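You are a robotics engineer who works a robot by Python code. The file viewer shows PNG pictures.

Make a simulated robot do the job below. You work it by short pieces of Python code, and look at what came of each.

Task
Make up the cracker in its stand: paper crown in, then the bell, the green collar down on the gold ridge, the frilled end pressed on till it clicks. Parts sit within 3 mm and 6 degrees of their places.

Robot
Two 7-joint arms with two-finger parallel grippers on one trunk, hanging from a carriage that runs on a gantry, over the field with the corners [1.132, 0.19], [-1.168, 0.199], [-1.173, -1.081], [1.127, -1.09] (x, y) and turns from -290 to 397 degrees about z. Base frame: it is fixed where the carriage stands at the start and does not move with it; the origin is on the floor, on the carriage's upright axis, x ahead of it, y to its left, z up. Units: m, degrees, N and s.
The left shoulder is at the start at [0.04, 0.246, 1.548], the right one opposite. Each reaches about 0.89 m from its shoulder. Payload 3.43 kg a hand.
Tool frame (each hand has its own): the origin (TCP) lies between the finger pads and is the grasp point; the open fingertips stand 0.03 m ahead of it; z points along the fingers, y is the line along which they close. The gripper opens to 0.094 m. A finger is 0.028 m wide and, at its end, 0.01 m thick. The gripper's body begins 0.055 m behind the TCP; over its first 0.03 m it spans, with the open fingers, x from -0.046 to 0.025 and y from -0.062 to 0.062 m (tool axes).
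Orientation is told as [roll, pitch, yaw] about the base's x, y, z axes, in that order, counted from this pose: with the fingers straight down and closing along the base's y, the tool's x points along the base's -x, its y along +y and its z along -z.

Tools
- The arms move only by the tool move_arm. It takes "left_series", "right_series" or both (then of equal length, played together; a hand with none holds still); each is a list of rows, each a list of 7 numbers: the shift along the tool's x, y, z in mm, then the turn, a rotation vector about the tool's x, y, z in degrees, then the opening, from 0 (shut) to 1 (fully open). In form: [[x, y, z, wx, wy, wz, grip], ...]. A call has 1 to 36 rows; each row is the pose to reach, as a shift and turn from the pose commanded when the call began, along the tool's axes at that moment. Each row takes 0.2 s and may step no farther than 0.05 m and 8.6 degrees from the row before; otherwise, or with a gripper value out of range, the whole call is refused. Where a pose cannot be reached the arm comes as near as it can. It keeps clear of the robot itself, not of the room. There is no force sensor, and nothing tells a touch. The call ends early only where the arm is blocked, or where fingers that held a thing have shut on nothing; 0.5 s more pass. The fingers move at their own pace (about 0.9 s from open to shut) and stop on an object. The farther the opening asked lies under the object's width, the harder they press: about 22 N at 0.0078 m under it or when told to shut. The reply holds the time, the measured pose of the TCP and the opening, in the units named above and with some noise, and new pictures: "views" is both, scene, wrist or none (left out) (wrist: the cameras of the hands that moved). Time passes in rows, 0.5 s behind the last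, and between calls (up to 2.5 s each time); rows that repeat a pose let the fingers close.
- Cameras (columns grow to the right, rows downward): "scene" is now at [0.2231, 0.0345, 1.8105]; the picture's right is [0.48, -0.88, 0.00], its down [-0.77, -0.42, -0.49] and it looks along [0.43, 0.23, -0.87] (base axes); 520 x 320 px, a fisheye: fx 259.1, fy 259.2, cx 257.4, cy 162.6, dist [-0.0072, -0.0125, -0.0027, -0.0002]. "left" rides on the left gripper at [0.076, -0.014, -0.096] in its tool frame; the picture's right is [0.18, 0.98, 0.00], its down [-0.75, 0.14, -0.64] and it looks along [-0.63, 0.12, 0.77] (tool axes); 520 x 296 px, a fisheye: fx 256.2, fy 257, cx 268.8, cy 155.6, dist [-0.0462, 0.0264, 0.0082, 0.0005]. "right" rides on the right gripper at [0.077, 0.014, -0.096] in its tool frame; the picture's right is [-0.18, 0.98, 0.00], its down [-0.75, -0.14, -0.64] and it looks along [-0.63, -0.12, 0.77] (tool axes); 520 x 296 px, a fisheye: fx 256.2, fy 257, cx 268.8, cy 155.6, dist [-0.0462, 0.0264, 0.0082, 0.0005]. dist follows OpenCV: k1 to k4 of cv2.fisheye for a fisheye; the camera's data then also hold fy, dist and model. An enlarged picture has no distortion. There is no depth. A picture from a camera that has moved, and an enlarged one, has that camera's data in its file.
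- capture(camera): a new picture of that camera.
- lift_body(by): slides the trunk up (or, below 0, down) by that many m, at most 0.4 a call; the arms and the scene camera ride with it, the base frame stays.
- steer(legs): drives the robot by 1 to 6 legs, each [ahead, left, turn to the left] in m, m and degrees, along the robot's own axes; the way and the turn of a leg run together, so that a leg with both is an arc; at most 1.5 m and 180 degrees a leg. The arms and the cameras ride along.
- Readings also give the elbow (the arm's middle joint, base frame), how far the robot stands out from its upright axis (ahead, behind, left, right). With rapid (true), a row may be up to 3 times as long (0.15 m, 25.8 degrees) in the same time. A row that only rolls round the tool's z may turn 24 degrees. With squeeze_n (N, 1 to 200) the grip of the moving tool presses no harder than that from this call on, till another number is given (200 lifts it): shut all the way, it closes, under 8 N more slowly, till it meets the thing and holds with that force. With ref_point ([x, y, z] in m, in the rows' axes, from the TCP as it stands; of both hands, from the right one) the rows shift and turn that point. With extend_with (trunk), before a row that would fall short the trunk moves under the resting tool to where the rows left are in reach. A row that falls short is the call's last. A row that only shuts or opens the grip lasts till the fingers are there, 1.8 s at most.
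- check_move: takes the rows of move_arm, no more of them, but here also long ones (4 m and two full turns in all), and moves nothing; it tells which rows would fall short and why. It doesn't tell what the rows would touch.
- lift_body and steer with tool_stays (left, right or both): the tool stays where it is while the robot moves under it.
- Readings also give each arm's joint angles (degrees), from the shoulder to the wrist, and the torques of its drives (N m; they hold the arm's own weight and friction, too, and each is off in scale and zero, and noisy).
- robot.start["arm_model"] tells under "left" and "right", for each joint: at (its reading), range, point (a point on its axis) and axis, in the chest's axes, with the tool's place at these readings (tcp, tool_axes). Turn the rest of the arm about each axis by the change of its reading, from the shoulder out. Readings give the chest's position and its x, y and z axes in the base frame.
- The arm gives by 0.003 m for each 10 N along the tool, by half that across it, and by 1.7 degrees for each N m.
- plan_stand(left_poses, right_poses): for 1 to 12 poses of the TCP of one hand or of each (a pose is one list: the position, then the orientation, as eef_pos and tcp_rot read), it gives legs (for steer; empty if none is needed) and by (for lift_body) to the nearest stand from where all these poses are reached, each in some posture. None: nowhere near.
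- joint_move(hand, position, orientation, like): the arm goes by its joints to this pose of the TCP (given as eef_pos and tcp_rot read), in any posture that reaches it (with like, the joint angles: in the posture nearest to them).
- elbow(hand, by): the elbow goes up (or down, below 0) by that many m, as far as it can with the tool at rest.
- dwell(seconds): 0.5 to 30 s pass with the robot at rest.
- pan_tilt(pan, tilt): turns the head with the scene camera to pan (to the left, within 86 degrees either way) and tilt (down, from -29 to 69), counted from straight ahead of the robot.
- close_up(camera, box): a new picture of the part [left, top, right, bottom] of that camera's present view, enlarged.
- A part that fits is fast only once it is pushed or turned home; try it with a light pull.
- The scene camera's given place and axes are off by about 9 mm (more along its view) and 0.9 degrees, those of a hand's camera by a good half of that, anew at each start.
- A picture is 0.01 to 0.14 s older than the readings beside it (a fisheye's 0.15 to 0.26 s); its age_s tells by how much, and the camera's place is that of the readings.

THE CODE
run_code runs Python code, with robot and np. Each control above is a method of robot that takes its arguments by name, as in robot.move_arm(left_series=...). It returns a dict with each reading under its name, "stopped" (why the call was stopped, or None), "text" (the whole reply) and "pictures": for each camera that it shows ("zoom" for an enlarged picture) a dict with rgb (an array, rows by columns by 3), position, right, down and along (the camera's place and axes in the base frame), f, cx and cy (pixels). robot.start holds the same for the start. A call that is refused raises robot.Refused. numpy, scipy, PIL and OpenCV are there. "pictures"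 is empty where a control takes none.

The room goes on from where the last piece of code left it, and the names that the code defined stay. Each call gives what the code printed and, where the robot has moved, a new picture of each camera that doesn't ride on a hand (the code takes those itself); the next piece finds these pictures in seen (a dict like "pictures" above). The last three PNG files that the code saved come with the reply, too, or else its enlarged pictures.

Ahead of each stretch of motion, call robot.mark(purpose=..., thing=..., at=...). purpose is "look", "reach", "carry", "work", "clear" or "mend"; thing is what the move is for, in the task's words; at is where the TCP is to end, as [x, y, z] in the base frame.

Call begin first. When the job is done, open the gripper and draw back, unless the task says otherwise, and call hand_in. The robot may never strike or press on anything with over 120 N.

Request:
begin()

```text
The code runs in /workdir/runs/start0.
t: 0.0
left_eef_pos: [0.425, 0.3671, 1.0642]
left_tcp_rot: [0.0, 0.0, 0.0]
left_grip_width: 0.0941
left_joint angles: [1.6, 4.7, 10.2, 99.1, 20.6, -102.3, -30.5]
left_joint torques: [9.93, 3.73, 1.08, 8.73, -0.04, -0.02, -0.01]
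left_elbow: [0.0801, 0.278, 1.2104]
right_eef_pos: [0.55, -0.041, 1.1294]
right_tcp_rot: [0.1, 0.0, 0.0]
right_grip_width: 0.0943
right_joint angles: [27.8, -9.3, -24.1, 74.2, 14.9, -103.7, 11.1]
right_joint torques: [19.77, -5.36, -1.01, 9.48, 0.05, -0.17, -0.14]
right_elbow: [0.2195, -0.1763, 1.2672]
trunk travel left (down, up): [-0.781, 0.0]
robot x, y, heading: [-0.0013, 0.0027, 0.1]
stands out: [0.595, 0.094, 0.429, 0.312]
chest position: [0.001, 0.001, 1.5472]
chest axes: [[1.0, 0.0, 0.0], [0.0, 1.0, 0.0], [0.0, 0.0, 1.0]]
head pan, tilt: [28.7, 60.8]
at 0 s; pictures: scene
```

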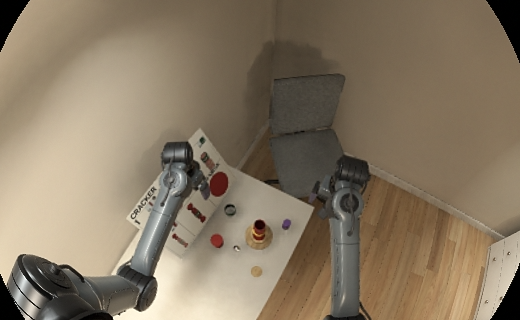

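```python
import json
print({k:(v if k not in('pictures','arm_model','text') else None) for k,v in robot.start.items()})
print(robot.start['arm_model'])
p=robot.start['pictures']['scene']
print({k:v for k,v in p.items() if k!='rgb'})
r=robot.close_up(camera='scene',box=[190,170,310,290])
z=r['pictures']['zoom']; print({k:v for k,v in z.items() if k!='rgb'}, z['rgb'].shape)
r=robot.close_up(camera='scene',box=[120,120,260,260])
```

```text
{'stopped': None, 'text': None, 't': 0.0, 'left_eef_pos': [0.425, 0.3671, 1.0642], 'left_tcp_rot': [0.0, 0.0, 0.0], 'left_grip_width': 0.0941, 'left_joint angles': [1.6, 4.7, 10.2, 99.1, 20.6, -102.3, -30.5], 'left_joint torques': [9.93, 3.73, 1.08, 8.73, -0.04, -0.02, -0.01], 'left_elbow': [0.0801, 0.278, 1.2104], 'right_eef_pos': [0.55, -0.041, 1.1294], 'right_tcp_rot': [0.1, 0.0, 0.0], 'right_grip_width': 0.0943, 'right_joint angles': [27.8, -9.3, -24.1, 74.2, 14.9, -103.7, 11.1], 'right_joint torques': [19.77, -5.36, -1.01, 9.48, 0.05, -0.17, -0.14], 'right_elbow': [0.2195, -0.1763, 1.2672], 'trunk travel left (down, up)': [-0.781, 0.0], 'robot x, y, heading': [-0.0013, 0.0027, 0.1], 'stands out': [0.595, 0.094, 0.429, 0.312], 'chest position': [0.001, 0.001, 1.5472], 'chest axes': [[1.0, 0.0, 0.0], [0.0, 1.0, 0.0], [0.0, 0.0, 1.0]], 'head pan, tilt': [28.7, 60.8], 'pictures': None, 'arm_model': None}
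{'left': {'at': [1.63, 4.68, 10.23, 99.13, 20.59, -102.34, -30.54], 'range': [[-66.0, 170.0], [-23.0, 147.0], [-147.0, 147.0], [2.0, 144.0], [-84.0, 84.0], [-115.0, 115.0], [-172.0, 172.0]], 'point': [[0.04, 0.1732, 0.0], [0.04, 0.2462, 0.0], [0.0429, 0.2545, -0.1012], [0.0804, 0.2793, -0.3362], [0.3596, 0.3285, -0.3101], [0.4254, 0.3673, -0.2934], [0.4254, 0.3673, -0.3484]], 'axis': [[0.0, -1.0, 0.0], [0.9996, 0.0, 0.0285], [-0.0284, -0.0815, 0.9963], [0.1798, -0.9808, -0.0751], [-0.184, -0.1086, 0.9769], [0.5081, -0.8613, 0.0], [0.0, 0.0, 1.0]], 'slides': [False, False, False, False, False, False, False], 'tcp': [0.4254, 0.3673, -0.4834], 'tool_axes': [[-1.0, 0.0, 0.0], [0.0, 1.0, 0.0], [0.0, 0.0, -1.0]]}, 'right': {'at': [27.81, -9.26, -24.12, 74.25, 14.87, -103.69, 11.05], 'range': [[-66.0, 170.0], [-23.0, 147.0], [-147.0, 147.0], [2.0, 144.0], [-84.0, 84.0], [-115.0, 115.0], [-172.0, 172.0]], 'point': [[0.04, -0.1732, 0.0], [0.04, -0.2462, 0.0], [0.0868, -0.2298, -0.0887], [0.2203, -0.1791, -0.2806], [0.4745, -0.0554, -0.2462], [0.549, -0.0409, -0.2277], [0.549, -0.0408, -0.2827]], 'axis': [[0.0, -1.0, 0.0], [-0.8845, 0.0, -0.4666], [0.4605, 0.1609, -0.873], [0.43, -0.9008, 0.0608], [0.2323, 0.0454, -0.9716], [0.1916, -0.9815, 0.0], [0.0001, 0.0, -1.0]], 'slides': [False, False, False, False, False, False, False], 'tcp': [0.5491, -0.0408, -0.4177], 'tool_axes': [[-1.0, 0.0001, -0.0001], [0.0001, 1.0, 0.0], [0.0001, 0.0, -1.0]]}}
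{'position': array([0.2231, 0.0345, 1.8105]), 'right': array([ 0.4802, -0.8771,  0.    ]), 'down': array([-0.7659, -0.4193, -0.4873]), 'along': array([ 0.4275,  0.234 , -0.8732]), 'f': 259.1, 'cx': 257.4, 'cy': 162.6, 'fy': 259.2, 'dist': array([-0.0072, -0.0125, -0.0027, -0.0002]), 'model': 'fisheye', 'age_s': 0.199}
{'position': array([0.2231, 0.0345, 1.8105]), 'right': array([ 0.4802, -0.8771,  0.    ]), 'down': array([-0.7659, -0.4193, -0.4873]), 'along': array([ 0.4275,  0.234 , -0.8732]), 'f': 993.8, 'cx': 293.1, 'cy': -28.4, 'age_s': 0.199} (520, 520, 3)
at 0 s; pictures: 002_zoom.png, 003_zoom.png
```

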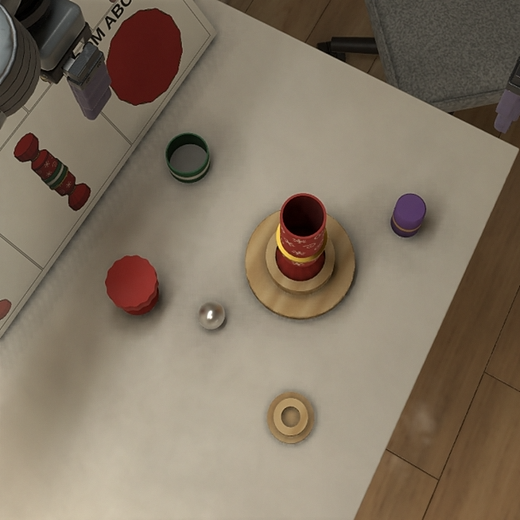

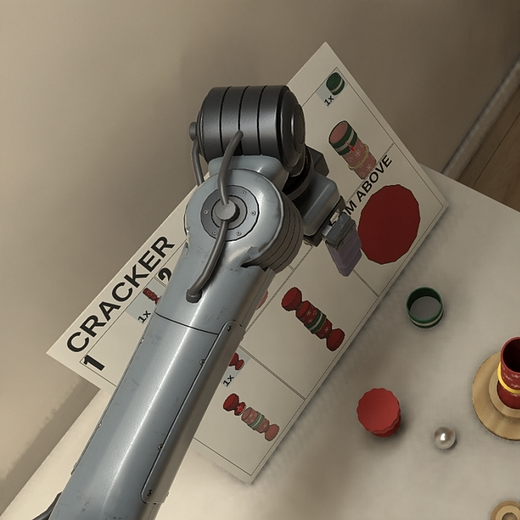

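```python
from PIL import Image
import cv2
S0=robot.start['pictures']['scene']
def zoom(cam,box):
    r=robot.close_up(camera=cam,box=box); return r['pictures']['zoom']
def info(p): return {k:v for k,v in p.items() if k!='rgb'}
def save(name,*ims):
    h=max(i.shape[0] for i in ims)
    ims=[np.pad(i,((0,h-i.shape[0]),(0,0),(0,0))) for i in ims]
    Image.fromarray(np.hstack(ims)).save(name)
z1=zoom('scene',[238,210,298,256]); z2=zoom('scene',[205,198,251,258]); z3=zoom('scene',[237,252,277,292])
L0=robot.capture(camera='left')['pictures']['left']; R0=robot.capture(camera='right')['pictures']['right']
print(info(L0),info(R0))
for z in (z1,z2,z3): print(info(z),z['rgb'].shape)
save('a.png',z1['rgb'],z2['rgb'],z3['rgb'])
save('b.png',cv2.resize(L0['rgb'],None,fx=2,fy=2))
save('c.png',cv2.resize(R0['rgb'],None,fx=2,fy=2))
```

```text
{'position': array([0.3511, 0.3511, 1.1601]), 'right': array([-1.838e-01,  9.830e-01, -4.000e-04]), 'down': array([0.7546, 0.1414, 0.6407]), 'along': array([ 0.6299,  0.1175, -0.7677]), 'f': 256.2, 'cx': 268.8, 'cy': 155.6, 'fy': 257.0, 'dist': array([-0.0462,  0.0264,  0.0082,  0.0005]), 'model': 'fisheye', 'age_s': 0.197} {'position': array([ 0.4731, -0.0254,  1.2264]), 'right': array([0.1846, 0.9828, 0.0017]), 'down': array([ 0.7533, -0.1426,  0.642 ]), 'along': array([ 0.6312, -0.1173, -0.7667]), 'f': 256.2, 'cx': 268.8, 'cy': 155.6, 'fy': 257.0, 'dist': array([-0.0462,  0.0264,  0.0082,  0.0005]), 'model': 'fisheye', 'age_s': 0.226}
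{'position': array([0.2231, 0.0345, 1.8105]), 'right': array([ 0.4802, -0.8771,  0.    ]), 'down': array([-0.7659, -0.4193, -0.4873]), 'along': array([ 0.4275,  0.234 , -0.8732]), 'f': 1939.8, 'cx': 175.3, 'cy': -289.2, 'age_s': 0.199} (520, 520, 3)
{'position': array([0.2231, 0.0345, 1.8105]), 'right': array([ 0.4802, -0.8771,  0.    ]), 'down': array([-0.7659, -0.4193, -0.4873]), 'along': array([ 0.4275,  0.234 , -0.8732]), 'f': 1939.8, 'cx': 492.8, 'cy': -254.2, 'age_s': 0.199} (520, 520, 3)
{'position': array([0.2231, 0.0345, 1.8105]), 'right': array([ 0.4802, -0.8771,  0.    ]), 'down': array([-0.7659, -0.4193, -0.4873]), 'along': array([ 0.4275,  0.234 , -0.8732]), 'f': 1939.8, 'cx': 263.3, 'cy': -621.2, 'age_s': 0.199} (520, 520, 3)
at 0 s; pictures: a.png, b.png, c.png
```

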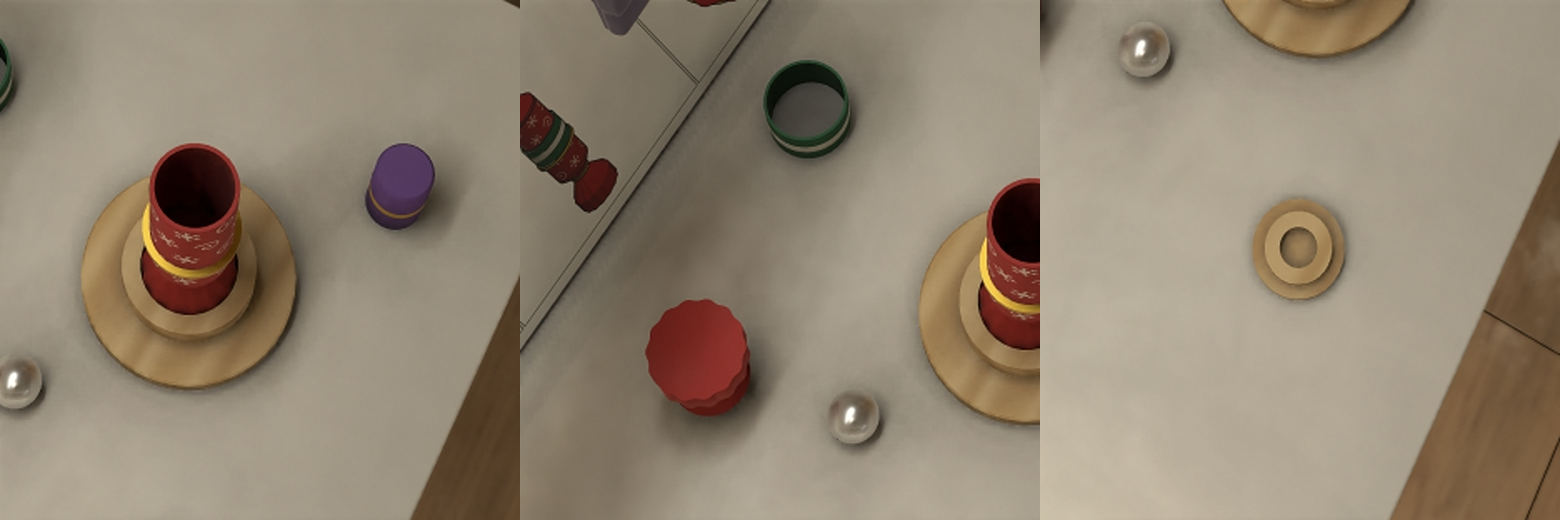

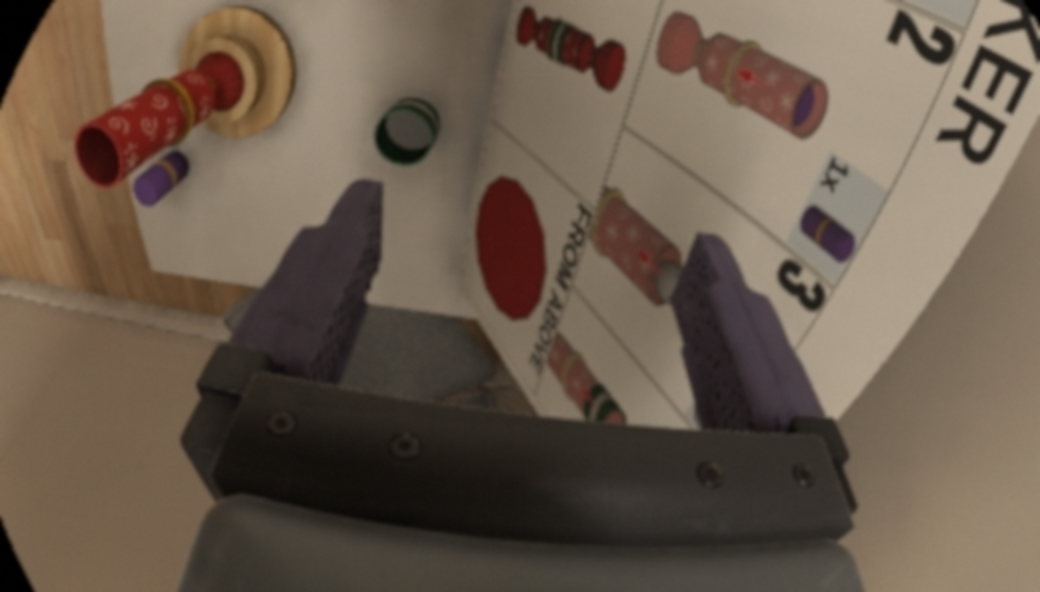

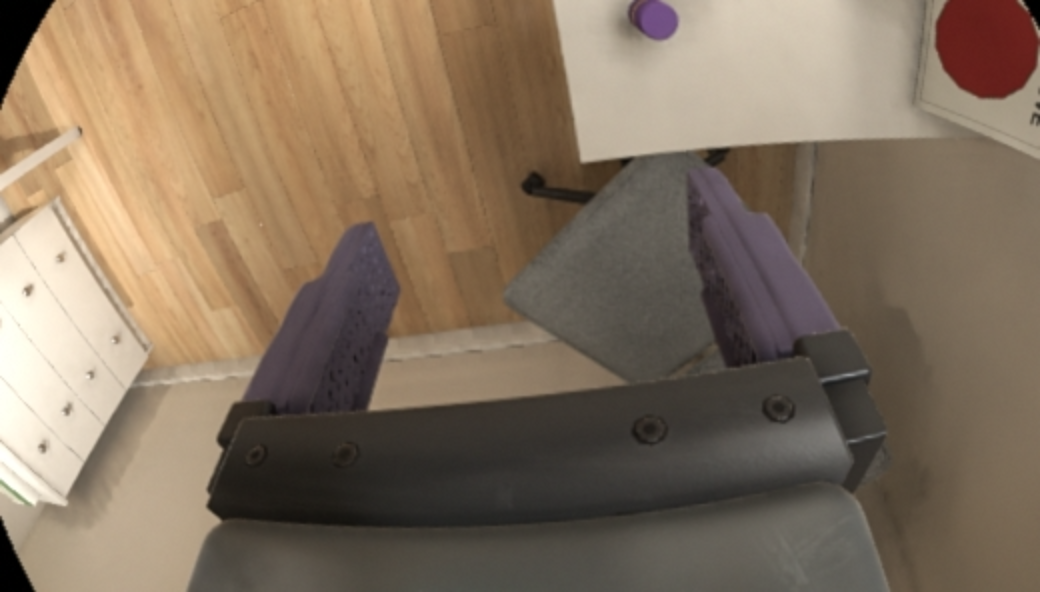

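```python
from scipy.spatial.transform import Rotation as Rot
from scipy.optimize import least_squares
def ray(p,u,v):
    fy=p.get('fy',p['f'])
    x=(u-p['cx'])/p['f']; y=(v-p['cy'])/fy
    if p.get('model')=='fisheye':
        rd=np.hypot(x,y); th=rd; k=p['dist']
        for _ in range(20):
            f=th*(1+k[0]*th**2+k[1]*th**4+k[2]*th**6+k[3]*th**8)-rd
            df=1+3*k[0]*th**2+5*k[1]*th**4+7*k[2]*th**6+9*k[3]*th**8
            th-=f/df
        d=np.array([np.sin(th)*x/max(rd,1e-9),np.sin(th)*y/max(rd,1e-9),np.cos(th)])
    else: d=np.array([x,y,1.])
    d=d[0]*p['right']+d[1]*p['down']+d[2]*p['along']
    return np.array(p['position']),d/np.linalg.norm(d)
def proj(p,X):
    X=np.atleast_2d(X)-p['position']
    x=X@p['right'];y=X@p['down'];z=X@p['along']; fy=p.get('fy',p['f'])
    if p.get('model')=='fisheye':
        r=np.hypot(x,y); th=np.arctan2(r,z);k=p['dist']
        rd=th*(1+k[0]*th**2+k[1]*th**4+k[2]*th**6+k[3]*th**8)
        return np.stack([p['cx']+p['f']*rd*x/np.maximum(r,1e-9),p['cy']+fy*rd*y/np.maximum(r,1e-9)],1)
    return np.stack([p['cx']+p['f']*x/z,p['cy']+fy*y/z],1)
def onz(p,u,v,z):
    o,d=ray(p,u,v); return o+d*(z-o[2])/d[2]
def tri(*obs):
    A=np.zeros((3,3));b=np.zeros(3);rs=[ray(*o) for o in obs]
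    for o,d in rs:
        M=np.eye(3)-np.outer(d,d);A+=M;b+=M@o
    X=np.linalg.solve(A,b)
    return X.round(4),[round(float(np.linalg.norm(np.cross(X-o,d))),4) for o,d in rs]
np.set_printoptions(suppress=True,precision=4)
zl1=zoom('left',[30,0,160,110]); zl2=zoom('left',[170,30,240,100]); zl3=zoom('left',[235,0,500,220])
zr1=zoom('right',[270,0,370,90])
for z in (zl1,zl2,zl3,zr1): print(info(z),z['rgb'].shape)
save('a.png',zl1['rgb'],zl2['rgb']); save('b.png',zl3['rgb'],zr1['rgb'])
print('tube top',tri((z1,195,186),(L0,49,77)))
print('crown top',tri((z1,404,173),(L0,74,94),(R0,328,10)))
print('collar top',tri((z2,286,101),(L0,202,68)))
print('table corner',tri((S0,314,206),(L0,76,135),(R0,291,81)))
```

```text
{'position': array([0.3511, 0.3511, 1.1601]), 'right': array([-0.1838,  0.983 , -0.0004]), 'down': array([0.7546, 0.1414, 0.6407]), 'along': array([ 0.6299,  0.1175, -0.7677]), 'f': 421.5, 'cx': 714.6, 'cy': 532.6, 'age_s': 0.197} (520, 520, 3)
{'position': array([0.3511, 0.3511, 1.1601]), 'right': array([-0.1838,  0.983 , -0.0004]), 'down': array([0.7546, 0.1414, 0.6407]), 'along': array([ 0.6299,  0.1175, -0.7677]), 'f': 1476.0, 'cx': 678.8, 'cy': 846.1, 'age_s': 0.197} (520, 520, 3)
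{'position': array([0.3511, 0.3511, 1.1601]), 'right': array([-0.1838,  0.983 , -0.0004]), 'down': array([0.7546, 0.1414, 0.6407]), 'along': array([ 0.6299,  0.1175, -0.7677]), 'f': 297.9, 'cx': 45.9, 'cy': 363.1, 'age_s': 0.197} (520, 520, 3)
{'position': array([ 0.4731, -0.0254,  1.2264]), 'right': array([0.1846, 0.9828, 0.0017]), 'down': array([ 0.7533, -0.1426,  0.642 ]), 'along': array([ 0.6312, -0.1173, -0.7667]), 'f': 1051.0, 'cx': -1.8, 'cy': 794.5, 'age_s': 0.226} (520, 520, 3)
tube top (array([0.4378, 0.1398, 0.9699]), [0.0074, 0.0074])
crown top (array([0.5283, 0.0585, 0.8461]), [0.0123, 0.0079, 0.0073])
collar top (array([0.4647, 0.2858, 0.8579]), [0.0082, 0.0082])
table corner (array([ 0.6565, -0.0098,  0.8031]), [0.0109, 0.006, 0.0097])
at 0 s; pictures: a.png, b.png
```

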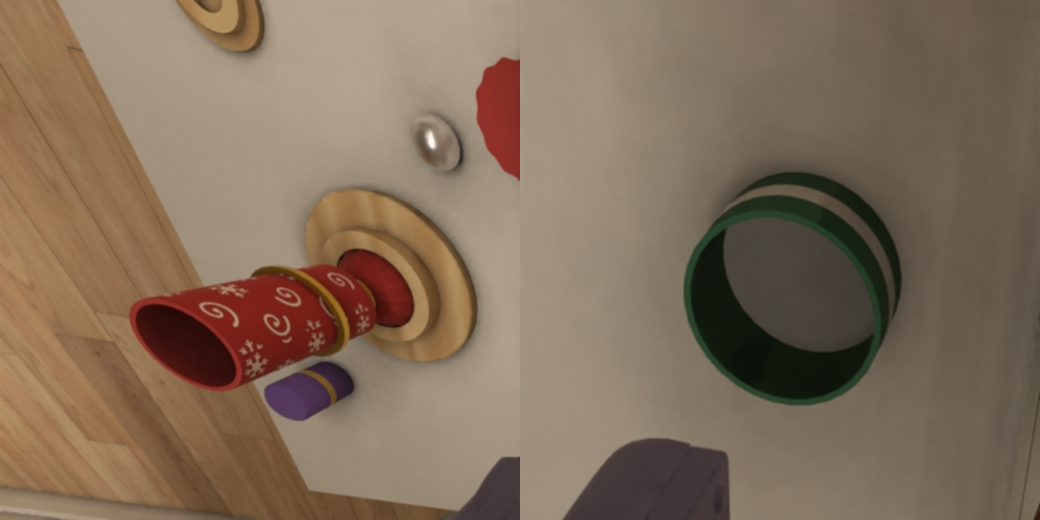

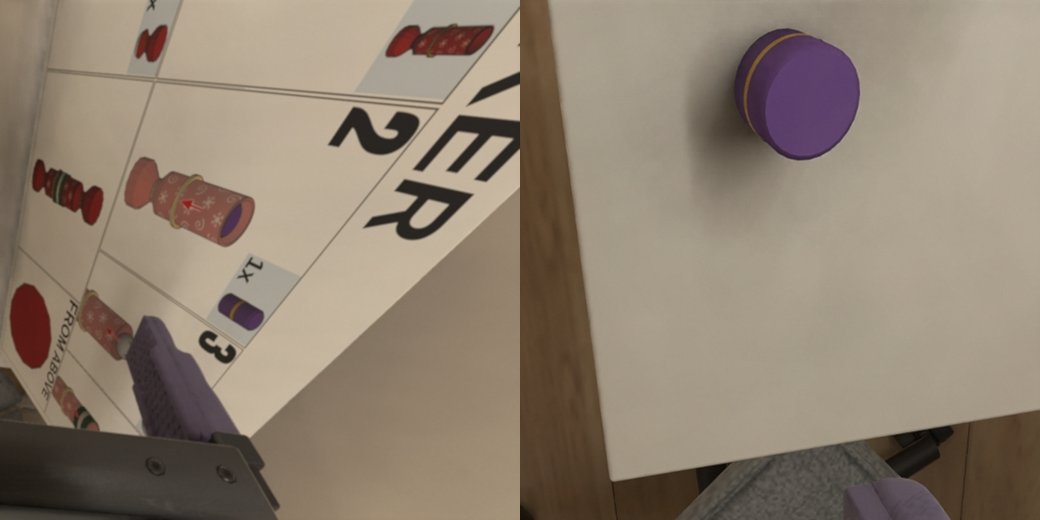

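```python
ims=[]
for cam,box in [('left',[60,0,200,60]),('left',[30,0,260,40]),('right',[300,0,480,30]),('left',[230,0,330,50]),('scene',[165,222,197,254]),('scene',[182,198,212,228])]:
    try:
        z=zoom(cam,box); ims.append(z); print(cam,box,z['f'],z['cx'],z['cy'])
    except Exception as e: print(e)
save('a.png',*[z['rgb'] for z in ims[:3]]); save('b.png',*[z['rgb'] for z in ims[3:]])
ims0=ims
```

```text
left [60, 0, 200, 60] 505.4 667.5 610.0
left [30, 0, 260, 40] 313.5 531.5 508.9
right [300, 0, 480, 30] 428.8 -58.0 588.0
left [230, 0, 330, 50] 1124.1 199.5 913.0
scene [165, 222, 197, 254] 1939.8 874.3 -346.2
scene [182, 198, 212, 228] 1939.8 730.3 -133.2
at 0 s; pictures: a.png, b.png
```

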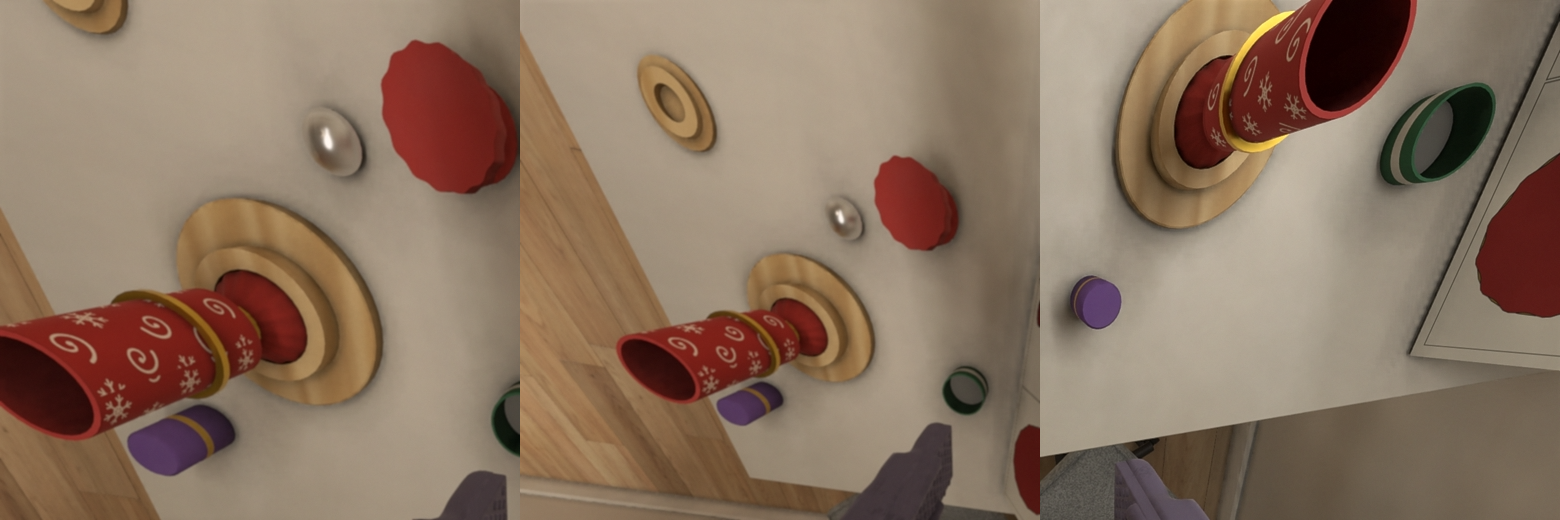

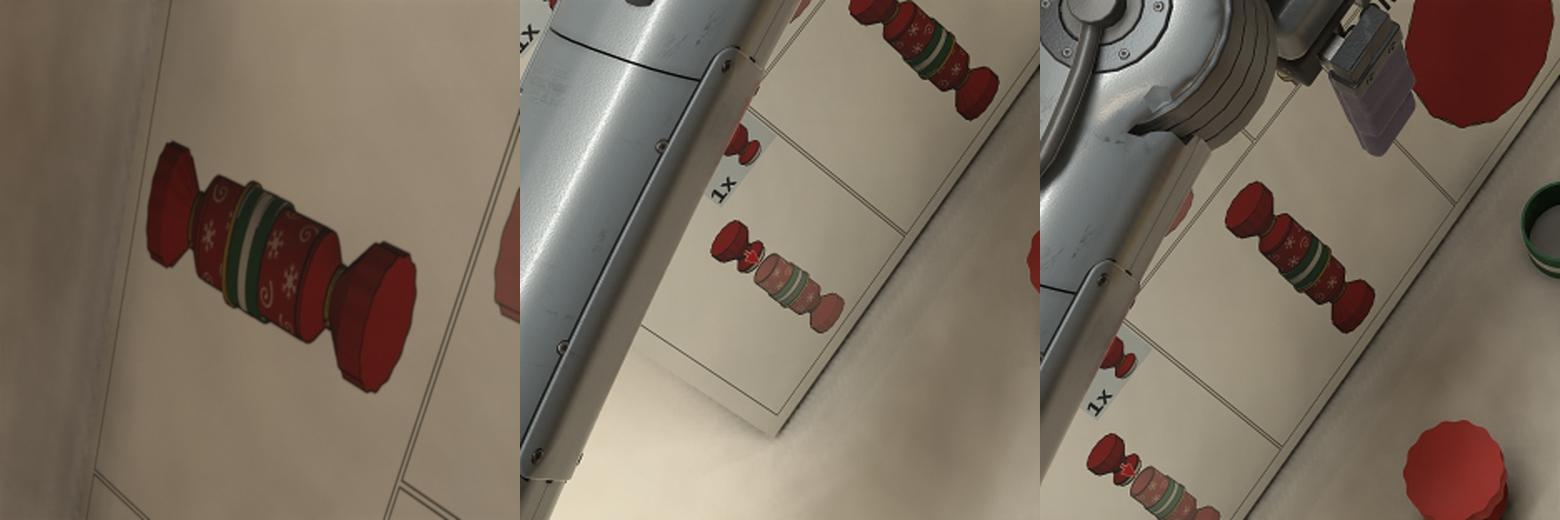

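```python
def zoom_at(cam,X,half,base=None):
    # box around the world point X, half = half size in px
    if base is None: base=robot.capture(camera=cam)['pictures'][cam]
    u,v=proj(base,np.array(X,float))[0]; H,W=base['rgb'].shape[:2]
    box=[int(round(max(0,u-half))),int(round(max(0,v-half))),int(round(min(W,u+half))),int(round(min(H,v+half)))]
    return zoom(cam,box)
print(tri((ims0[0],336,141),(z2,334,417)))
print(tri((ims0[1],149,100),(z3,258,247)))
print(tri((ims0[0],442,117),(z2,177,350)))
A={}
A['L_tube']=zoom_at('left',[0.438,0.14,0.97],26,L0)
A['L_crown']=zoom_at('left',[0.528,0.058,0.83],22,L0)
A['L_stand']=zoom('left',[70,0,150,75])
A['R_tube']=zoom('right',[340,0,480,10])
A['R_crown']=zoom('right',[305,0,350,30])
A['L_end']=zoom('left',[130,0,280,10])
save('a.png',A['L_tube']['rgb'],A['L_crown']['rgb'],A['L_stand']['rgb']); save('b.png',A['R_tube']['rgb'],A['R_crown']['rgb'],A['L_end']['rgb'])
```

```text
(array([0.3523, 0.1867, 0.8158]), [0.0116, 0.0116])
(array([0.3112, 0.077 , 0.8097]), [0.0118, 0.0118])
(array([0.3354, 0.2581, 0.8703]), [0.0109, 0.0109])
at 0 s; pictures: a.png, b.png
```

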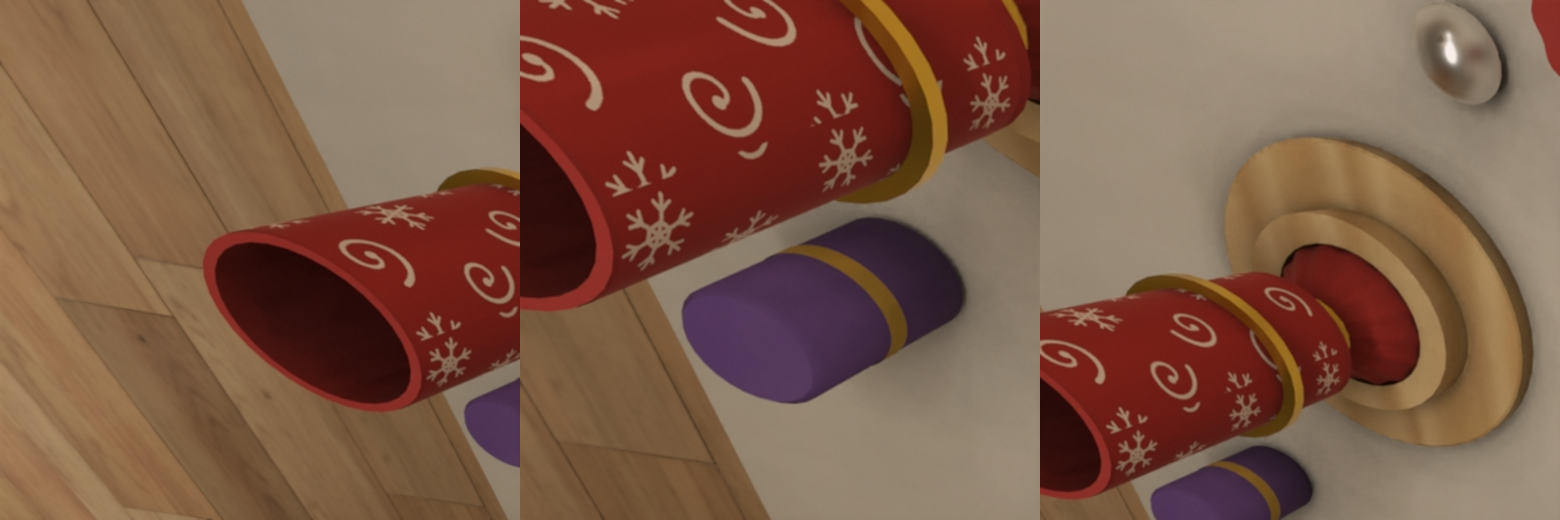

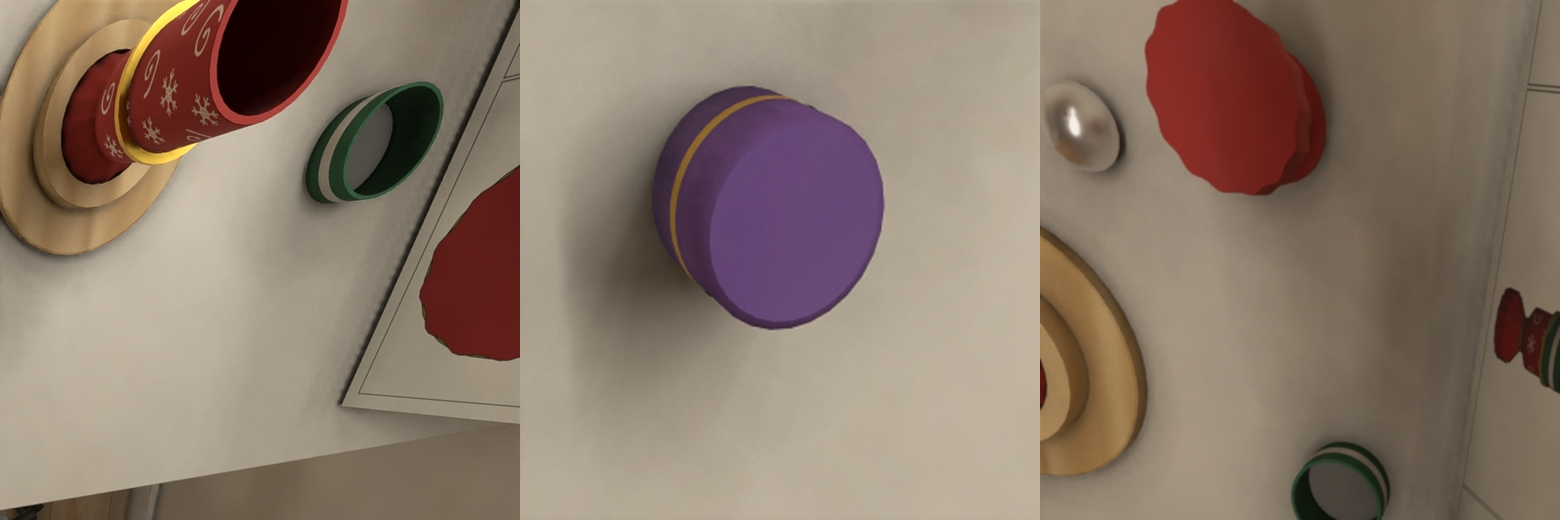

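```python
from scipy.ndimage import map_coordinates, gaussian_filter
def circ3(c,a): 
    a=np.atleast_1d(a); return np.stack([c[0]+c[3]*np.cos(a),c[1]+c[3]*np.sin(a),np.full(len(a),c[2])],1)
def fitc(P):
    A_=np.c_[2*P[:,0],2*P[:,1],np.ones(len(P))]; s=np.linalg.lstsq(A_,(P[:,:2]**2).sum(1),rcond=None)[0]
    return np.array([s[0],s[1],P[0,2],np.sqrt(s[2]+s[0]**2+s[1]**2)])
def edge_search(p,q,n,win,thr=3):
    if '_g' not in p: p['_g']=gaussian_filter(p['rgb'].astype(float),(0.7,0.7,0))
    im=p['_g']; H,W=im.shape[:2]; out=[]; t=np.arange(-win-0.5,win+0.51,0.25)
    for qi,ni in zip(q,n):
        if not(win+1<qi[0]<W-win-2 and win+1<qi[1]<H-win-2): continue
        s=qi[None]+t[:,None]*ni[None]
        v=np.stack([map_coordinates(im[...,k],[s[:,1],s[:,0]],order=1) for k in range(3)],1)
        g=np.linalg.norm(v[4:]-v[:-4],axis=1); g=gaussian_filter(g,1.5,mode='nearest'); tt=t[2:-2]; i=g.argmax()
        if g[i]<thr or i==0 or i==len(g)-1: continue
        d=(g[i-1]-g[i+1])/(2*(g[i-1]-2*g[i]+g[i+1])-1e-9)
        out.append(qi+(tt[i]+0.25*d)*ni)
    return np.array(out).reshape(-1,2)
def snapc(p,c,a,win=3,thr=3):
    q=proj(p,circ3(c,a)); q2=proj(p,circ3(c,a+1e-3)); tg=q2-q; tg/=np.linalg.norm(tg,axis=1)[:,None]
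    return edge_search(p,q,np.c_[tg[:,1],-tg[:,0]],win,thr)
def snap(p,pts,z0,full=True,win=3,N=48,thr=3):
    P=np.array([onz(p,u,v,z0) for u,v in pts]); c=fitc(P)
    if full: a=np.linspace(0,2*np.pi,N,endpoint=False)
    else:
        an=np.unwrap(np.arctan2(P[:,1]-c[1],P[:,0]-c[0])); a=np.linspace(an[0],an[-1],N//2)
    e=snapc(p,c,a,win,thr)
    for _ in range(3):
        Q=np.array([onz(p,u,v,z0) for u,v in e]); c=fitc(Q); r=np.abs(np.hypot(*(Q[:,:2]-c[:2]).T)-c[3])
        e=e[r<max(3*np.median(r),1e-4)]
    return e,c
def draw(p,pts=(),circs=(),s=1):
    im=cv2.resize(p['rgb'],None,fx=s,fy=s,interpolation=cv2.INTER_CUBIC).copy()
    for c in circs:
        q=(proj(p,circ3(c,np.linspace(0,2*np.pi,90)))+0.5)*s-0.5
        cv2.polylines(im,[(q*16).astype(np.int32)],False,(0,255,255),1,cv2.LINE_AA,4)
    for e in pts:
        for u,v in e: cv2.circle(im,(int(round((u+.5)*s-.5)),int(round((v+.5)*s-.5))),1,(0,255,0),-1)
    return im
OBS=[] # (cam, picture, circle name, pts)
def add(cam,p,name,pts,z0,full=True,win=3,thr=3):
    e,c=snap(p,pts,z0,full,win,thr=thr); OBS.append((cam,p,name,e)); print(cam,name,len(e),c)
add('left',A['L_tube'],'tube_o',[(204,266),(255,229),(375,410),(422,375),(260,360),(350,265)],.97)
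add('left',A['L_tube'],'tube_i',[(215,270),(258,241),(372,399),(410,370),(270,355),(345,274)],.97)
add('right',A['R_tube'],'tube_i',[(238,5),(218,50),(222,100),(250,115),(300,88),(336,15)],.97,False)
add('right',A['R_tube'],'tube_o',[(226,5),(208,60),(215,108),(250,124),(305,95),(346,15)],.97,False)
add('scene',z1,'tube_o',[(149,186),(195,143),(241,186),(195,232)],.97,win=2)
add('scene',z1,'tube_i',[(154,186),(195,147),(236,186),(195,227)],.97,win=2)
add('left',zl2,'col_o',[(164,290),(240,211),(368,318),(280,405),(200,370),(325,245)],.835)
add('left',zl2,'col_i',[(171,290),(243,218),(361,318),(280,398),(205,365),(320,250)],.835)
add('right',A['R_tube'],'col_o',[(443,100),(425,82),(375,110),(343,175),(360,201),(415,165)],.835)
add('scene',z2,'col_o',[(243,101),(286,60),(329,101),(286,143)],.835,win=2)
add('left',zl2,'col_b',[(222,195),(250,177),(285,172),(340,195),(372,235),(382,280)],.81,False)
add('right',A['R_tube'],'col_b',[(360,103),(335,122),(315,150),(306,180),(312,199)],.81,False)
add('right',A['R_crown'],'cr_t',[(310,113),(345,140),(364,200),(350,265),(310,313),(255,329)],.855,False,win=4)
add('right',A['R_crown'],'cr_b',[(255,89),(220,87),(175,110),(140,160),(133,215),(150,262)],.81,False,win=4)
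add('left',A['L_crown'],'cr_t',[(175,291),(162,315),(180,357),(220,389),(260,403),(287,396)],.855,False,win=4)
add('left',A['L_crown'],'cr_b',[(335,221),(365,219),(405,236),(435,265),(444,295)],.81,False,win=4)
add('scene',z1,'cr_t',[(374,165),(385,149),(404,143),(424,150),(435,173)],.855,False,win=2)
add('scene',z1,'cr_b',[(367,205),(378,223),(396,230),(415,223),(424,210)],.81,False,win=2)
add('left',A['L_stand'],'st_t',[(200,270),(185,205),(210,155),(270,137)],.815,False,win=3)
add('left',A['L_stand'],'st_t',[(350,160),(440,250),(483,360),(450,432),(390,445),(300,422)],.815,False,win=4)
add('scene',z1,'st_t',[(82,280),(92,235),(115,202),(143,182)],.815,False)
add('scene',z1,'st_t',[(245,189),(272,212),(290,245),(296,280)],.815,False)
def show(name,ps,C=None):
    save(name,*[draw(p,[o[3] for o in OBS if o[1] is p]) for p in ps])
show('a.png',[A['L_tube'],A['R_tube'],z1]); show('b.png',[zl2,z2,A['R_crown']]); show('c.png',[A['L_crown'],A['L_stand']])
```

```text
left tube_o 22 [0.4463 0.1388 0.97   0.0195]
left tube_i 20 [0.4469 0.1382 0.97   0.0169]
right tube_i 24 [0.4463 0.1238 0.97   0.0174]
right tube_o 18 [0.4463 0.1238 0.97   0.0194]
scene tube_o 31 [0.4299 0.1382 0.97   0.0196]
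scene tube_i 47 [0.4299 0.1381 0.97   0.0176]
left col_o 29 [0.484  0.2825 0.835  0.0214]
left col_i 29 [0.484  0.2825 0.835  0.0199]
right col_o 33 [0.4829 0.2755 0.835  0.0217]
scene col_o 28 [0.4623 0.289  0.835  0.0224]
left col_b 18 [0.4826 0.2833 0.81   0.0211]
right col_b 13 [0.4837 0.2707 0.81   0.0195]
right cr_t 24 [0.5314 0.0522 0.855  0.0147]
right cr_b 23 [0.5307 0.0516 0.81   0.0145]
left cr_t 24 [0.536  0.0586 0.855  0.0143]
left cr_b 19 [0.532  0.0655 0.81   0.0139]
scene cr_t 23 [0.515  0.064  0.855  0.0148]
scene cr_b 19 [0.5126 0.0641 0.81   0.015 ]
left st_t 10 [0.4486 0.1342 0.815  0.0519]
left st_t 16 [0.4498 0.134  0.815  0.0537]
scene st_t 11 [0.4267 0.1361 0.815  0.0564]
scene st_t 20 [0.4253 0.141  0.815  0.0567]
at 0 s; pictures: a.png, b.png, c.png
```

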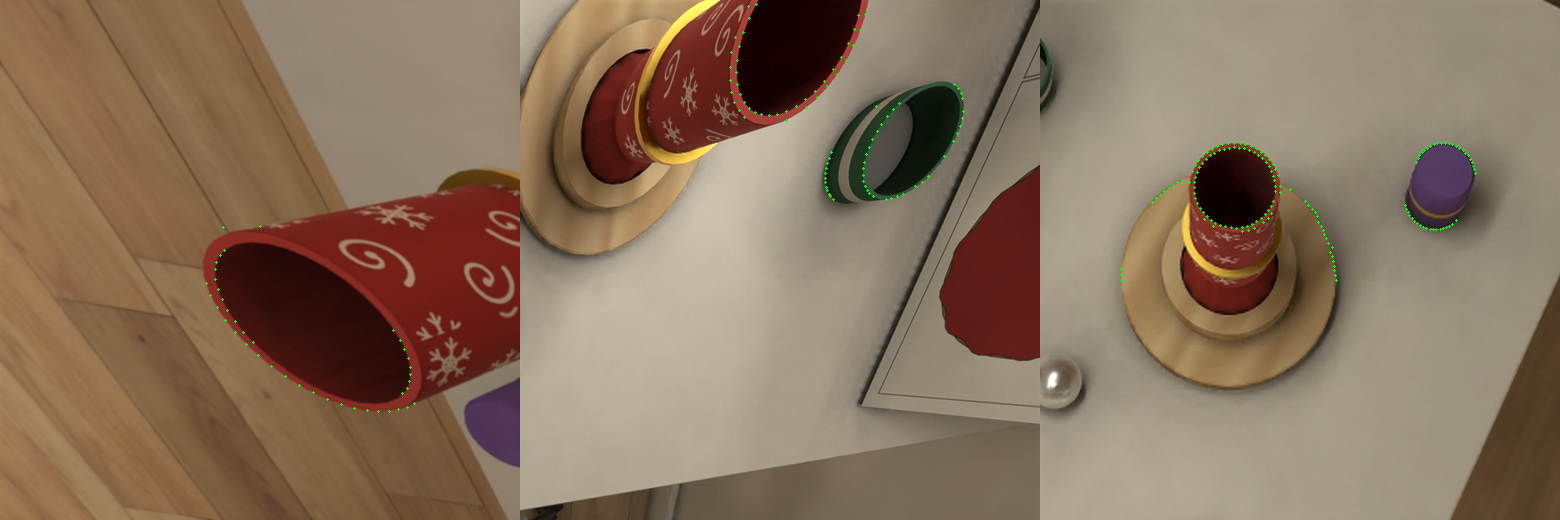

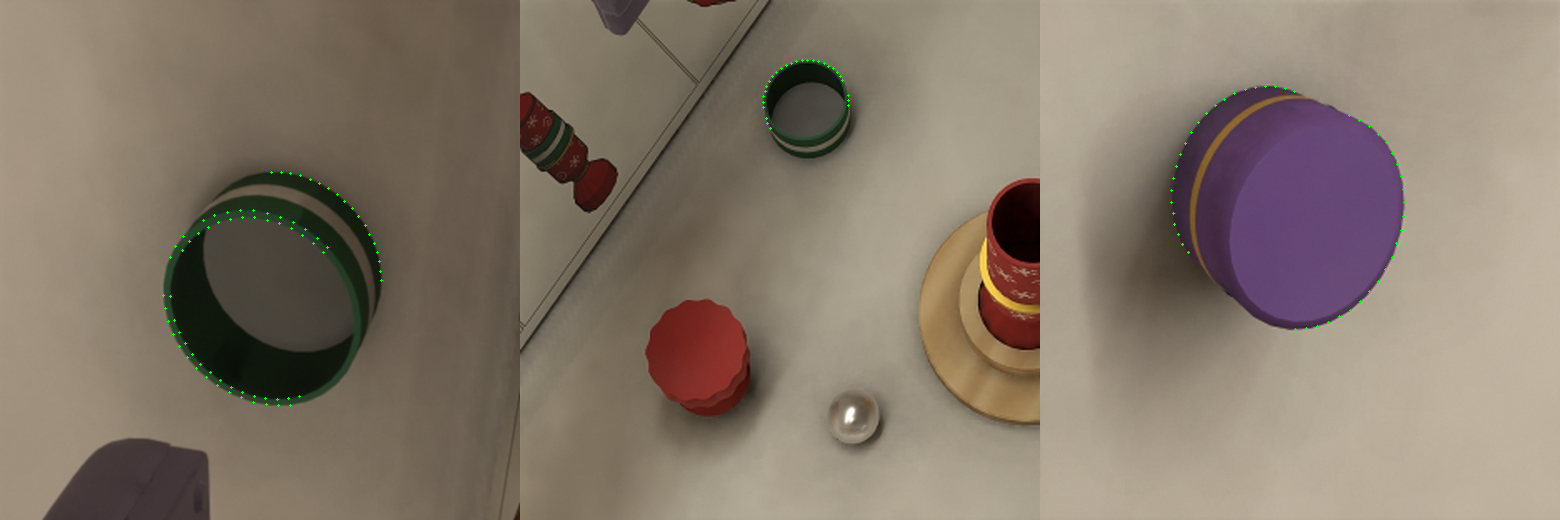

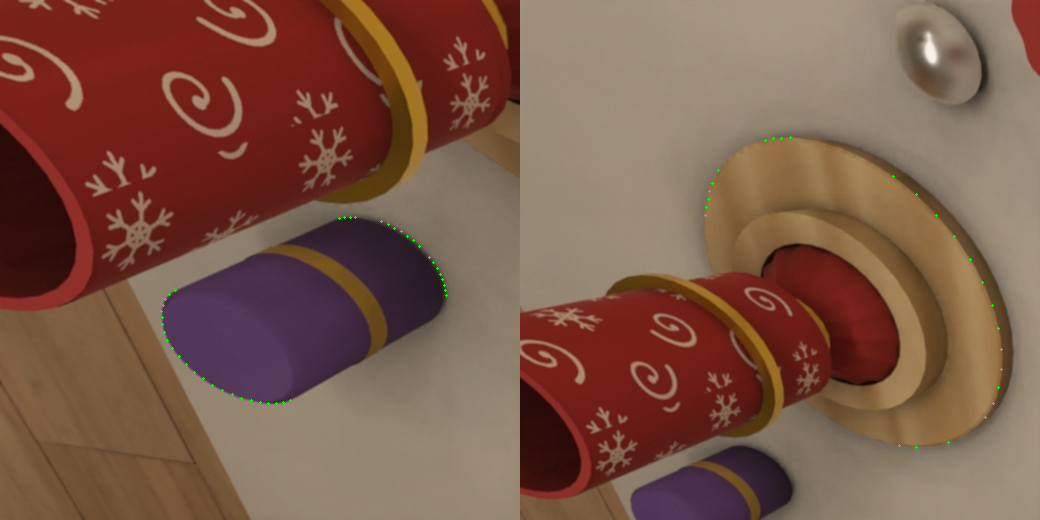

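```python
G=dict(tz=0.80,tx=0.446,ty=0.135,tt=0.96,tro=0.02,tri=0.018,cx=0.484,cy=0.28,ch=0.024,cro=0.0225,cri=0.021,kx=0.533,ky=0.055,kh=0.05,kr=0.015,sh=0.006,sr=0.055,
       bx=0.36,by=0.18,br=0.0125,ex=0.35,ey=0.25,eh=0.06,qx=0.66,qy=-0.01,hx=0.32,hy=0.07,hh=0.01,gz=0.9,gr=0.024,ax=0.6,ay=0.36)
CIRC=dict(tube_o=lambda g:[g['tx'],g['ty'],g['tt'],g['tro']],tube_i=lambda g:[g['tx'],g['ty'],g['tt'],g['tri']],
 col_o=lambda g:[g['cx'],g['cy'],g['tz']+g['ch'],g['cro']],col_i=lambda g:[g['cx'],g['cy'],g['tz']+g['ch'],g['cri']],col_b=lambda g:[g['cx'],g['cy'],g['tz'],g['cro']],col_bi=lambda g:[g['cx'],g['cy'],g['tz'],g['cri']],
 cr_t=lambda g:[g['kx'],g['ky'],g['tz']+g['kh'],g['kr']],cr_b=lambda g:[g['kx'],g['ky'],g['tz']+0.001,g['kr']],st_t=lambda g:[g['tx'],g['ty'],g['tz']+g['sh'],g['sr']],
 st_b=lambda g:[g['tx'],g['ty'],g['tz'],g['sr']],ridge=lambda g:[g['tx'],g['ty'],g['gz'],g['gr']])
PTS=dict(corner=lambda g:[g['qx'],g['qy'],g['tz']],hold=lambda g:[g['hx'],g['hy'],g['tz']+g['hh']],endt=lambda g:[g['ex'],g['ey'],g['tz']+g['eh']],card=lambda g:[g['ax'],g['ay'],g['tz']+0.002])
SPH=dict(bell=lambda g:[g['bx'],g['by'],g['tz']+g['br'],g['br']])
MOUNT={c:np.zeros(6) for c in('left','right','scene')}; VIEW={}
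def vkey(cam,p): return (cam,)+tuple(np.round(p['position'],4))
def corr(cam,p,m=None,v=None):
    m=MOUNT[cam] if m is None else m
    v=VIEW.get(vkey(cam,p),np.zeros(6)) if v is None else v
    R=np.stack([p['right'],p['down'],p['along']],1); U,_,Vt=np.linalg.svd(R); R=U@Vt
    e=m+v
    q=dict(p); q['position']=p['position']+R@e[:3]; R2=R@Rot.from_rotvec(e[3:]).as_matrix()
    q['right'],q['down'],q['along']=R2.T; return q
def rays(p,e):
    if p.get('model')=='fisheye': return np.array([ray(p,u,v)[1] for u,v in e])
    d=((e[:,0]-p['cx'])/p['f'])[:,None]*p['right']+((e[:,1]-p['cy'])/p['f'])[:,None]*p['down']+p['along']
    return d/np.linalg.norm(d,axis=1)[:,None]
def cres(q,c,e):
    d=rays(q,e); o=q['position']; t=(c[2]-o[2])/d[:,2]; P=o+d*t[:,None]
    a=np.arctan2(P[:,1]-c[1],P[:,0]-c[0]); X=circ3(c,a); tg=np.c_[-np.sin(a),np.cos(a),0*a]
    n=np.cross(X-o,tg); n/=np.linalg.norm(n,axis=1)[:,None]
    return (n*d).sum(1)  # rad
def ores(g,q,name,e):
    if name in CIRC: return cres(q,np.array(CIRC[name](g)),e)
    if name in SPH:
        c=np.array(SPH[name](g)); w=c[:3]-q['position']; D=np.linalg.norm(w)
        return np.arccos(np.clip(rays(q,e)@w/D,-1,1))-np.arcsin(c[3]/D)
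    w=np.array(PTS[name](g))-q['position']; return (rays(q,e)[0]-w/np.linalg.norm(w))*0.3
EXTRA=[]
def solve(verbose=True):
    global G,COV
    keys=list(G); cams=list(MOUNT); vk=sorted({vkey(o[0],o[1]) for o in OBS})
    x0=np.r_[[G[k] for k in keys],np.concatenate([MOUNT[c] for c in cams]),np.concatenate([VIEW.get(k,np.zeros(6)) for k in vk])]
    n=len(keys)
    sig={'scene':np.r_[.006,.006,.009,[np.radians(.6)]*3],'left':np.r_[.003,.003,.005,[np.radians(.35)]*3]}; sig['right']=sig['left']
    sv=np.r_[[.0004]*3,[np.radians(.07)]*3]
    def un(x):
        return dict(zip(keys,x[:n])),{c:x[n+6*i:n+6*i+6] for i,c in enumerate(cams)},{k:x[n+18+6*i:n+24+6*i] for i,k in enumerate(vk)}
    def f(x):
        g,m,v=un(x); out=[]; cache={}
        for cam,p,name,e in OBS:
            if id(p) not in cache: cache[id(p)]=corr(cam,p,m[cam],v[vkey(cam,p)])
            r=ores(g,cache[id(p)],name,e)/0.0005
            r=np.sign(r)*np.sqrt(2*(np.sqrt(1+r*r)-1))
            out.append(r*min(1,np.sqrt(8/len(r))))
        out+= [m[c]/sig[c] for c in cams]+[v[k]/sv for k in vk]+[(x[:n]-x0[:n])/0.1]
        for fn in EXTRA: out.append(np.atleast_1d(fn(g,m)))
        return np.concatenate(out)
    s=least_squares(f,x0,x_scale=0.001,max_nfev=60)
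    g,m,v=un(s.x); G=g; MOUNT.update(m); VIEW.update(v)
    sd=np.sqrt(np.diag(np.linalg.inv(s.jac.T@s.jac)))
    if verbose:
        print('cost',s.cost); print('  '.join(f'{k}={g[k]*1000:.1f}±{sd[i]*1000:.1f}' for i,k in enumerate(keys) if sd[i]<0.05))
        for i,c in enumerate(cams): print(c,m[c][:3]*1000,np.degrees(m[c][3:]),'±',sd[n+6*i:n+6*i+3]*1000,np.degrees(sd[n+6*i+3:n+6*i+6]))
        print([(o[0][0],o[2],round(float(np.sqrt(np.mean(ores(g,corr(o[0],o[1]),o[2],o[3])**2))*1000),2)) for o in OBS if np.sqrt(np.mean(ores(g,corr(o[0],o[1]),o[2],o[3])**2))>0.0008])
zs0=zoom('scene',[190,170,310,290])
def pt(cam,p,name,u,v): OBS.append((cam,p,name,np.array([[u,v]],float)))
pt('scene',zs0,'corner',519,148); pt('left',zl1,'corner',309,490); pt('right',zr1,'corner',91,481)
pt('scene',z3,'hold',258,247); pt('left',ims0[1],'hold',148,101)
pt('scene',z2,'endt',177,350); pt('left',ims0[0],'endt',443,122)
pt('scene',zs0,'card',215,34); pt('right',A['R_tube'],'card',342,405)
def addsph(cam,p,name,pts,win=3):
    el=cv2.fitEllipse(np.array(pts,np.float32)); (u,v),(a,b),an=el; an=np.radians(an); t=np.linspace(0,2*np.pi,36,endpoint=False)
    Rm=np.array([[np.cos(an),-np.sin(an)],[np.sin(an),np.cos(an)]])
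    q=np.c_[a/2*np.cos(t),b/2*np.sin(t)]@Rm.T+[u,v]; n=np.c_[b*np.cos(t),a*np.sin(t)]@Rm.T; n/=np.linalg.norm(n,axis=1)[:,None]
    e=edge_search(p,q,n,win); OBS.append((cam,p,name,e)); print(len(e))
addsph('left',A['L_stand'],'bell',[(377,35),(402,3),(440,17),(462,70),(435,104),(395,82)])
addsph('scene',z2,'bell',[(309,417),(334,391),(359,417),(334,444),(352,436),(316,399)])
solve()
```

```text
23
30
cost 44.03181786710033
tz=793.3±5.3  tx=446.5±2.7  ty=126.7±2.1  tt=960.8±4.1  tro=19.9±0.2  tri=17.8±0.2  cx=483.3±2.9  cy=279.0±2.4  ch=30.0±0.4  cro=22.2±0.2  cri=20.6±0.2  kx=533.6±3.0  ky=50.8±2.3  kh=54.9±0.6  kr=14.8±0.2  sh=11.0±0.4  sr=54.9±0.5  bx=359.3±2.6  by=177.5±2.1  br=12.4±0.1  ex=342.1±2.7  ey=251.0±2.4  eh=63.9±3.2  qx=665.6±3.9  qy=-22.7±2.9  hx=316.0±2.7  hy=67.5±2.7  hh=11.0±2.3  ax=628.1±3.7  ay=332.3±3.0
left [ 1.1442 -1.2349 -2.1982] [ 0.4279 -0.2585  0.1938] ± [2.6436 2.1933 3.4452] [0.0834 0.1749 0.1843]
right [1.5929 1.9805 0.718 ] [ 0.0085 -0.3502 -0.5834] ± [2.4972 2.1958 3.4681] [0.0941 0.1643 0.1818]
scene [6.5675 6.1585 1.3878] [0.7796 0.7698 0.0854] ± [2.628  2.5011 5.7721] [0.105  0.1496 0.2096]
[('l', 'tube_o', 1.18), ('r', 'col_b', 1.31), ('l', 'bell', 0.9)]
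at 0 s; pictures: 025_zoom.png
```

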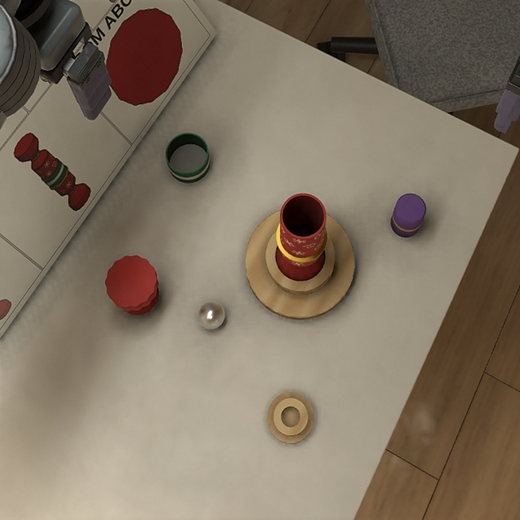

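```python
zc=zoom('scene',[120,120,260,260]); q=corr('scene',zc)
BR=onz(q,447,203,G['tz']);BL=onz(q,248,484,G['tz']); ex=(BR-BL)/np.linalg.norm(BR-BL)
for B,uv in((BR,(326,41)),(BL,(47,353))):
    o,d=ray(q,*uv); T=o+d*((B-o)@ex)/(d@ex); print(B,T)
F={}
F['L1']=zoom('left',[135,80,215,160]);F['L2']=zoom('left',[320,105,400,185])
F['R1']=zoom('right',[135,100,215,180]);F['R2']=zoom('right',[325,72,405,152])
def mark_tool(p,tcp,Rm,pts,cam):
    im=p['rgb'].copy()
    for u,v in proj(corr(cam,p),np.array(tcp)+np.array(pts)@Rm.T): cv2.circle(im,(int(u),int(v)),2,(0,255,0),-1)
    return im
R00=np.diag([-1.,1,-1])
def toolR(rpy): return Rot.from_euler('xyz',rpy,degrees=True).as_matrix()@R00
fp=[[x,s*0.047,z] for x in(-.014,0,.014) for s in(-1,1) for z in(0,.015,.03)]
st=robot.start
save('a.png',*[mark_tool(F[k],st['left_eef_pos'],toolR(st['left_tcp_rot']),fp,'left') for k in('L1','L2')])
save('b.png',*[mark_tool(F[k],st['right_eef_pos'],toolR(st['right_tcp_rot']),fp,'right') for k in('R1','R2')])
```

```text
[0.6307 0.3339 0.7933] [0.637  0.4808 1.0563]
[0.2087 0.3518 0.7933] [0.2155 0.5109 1.0378]
at 0 s; pictures: a.png, b.png
```

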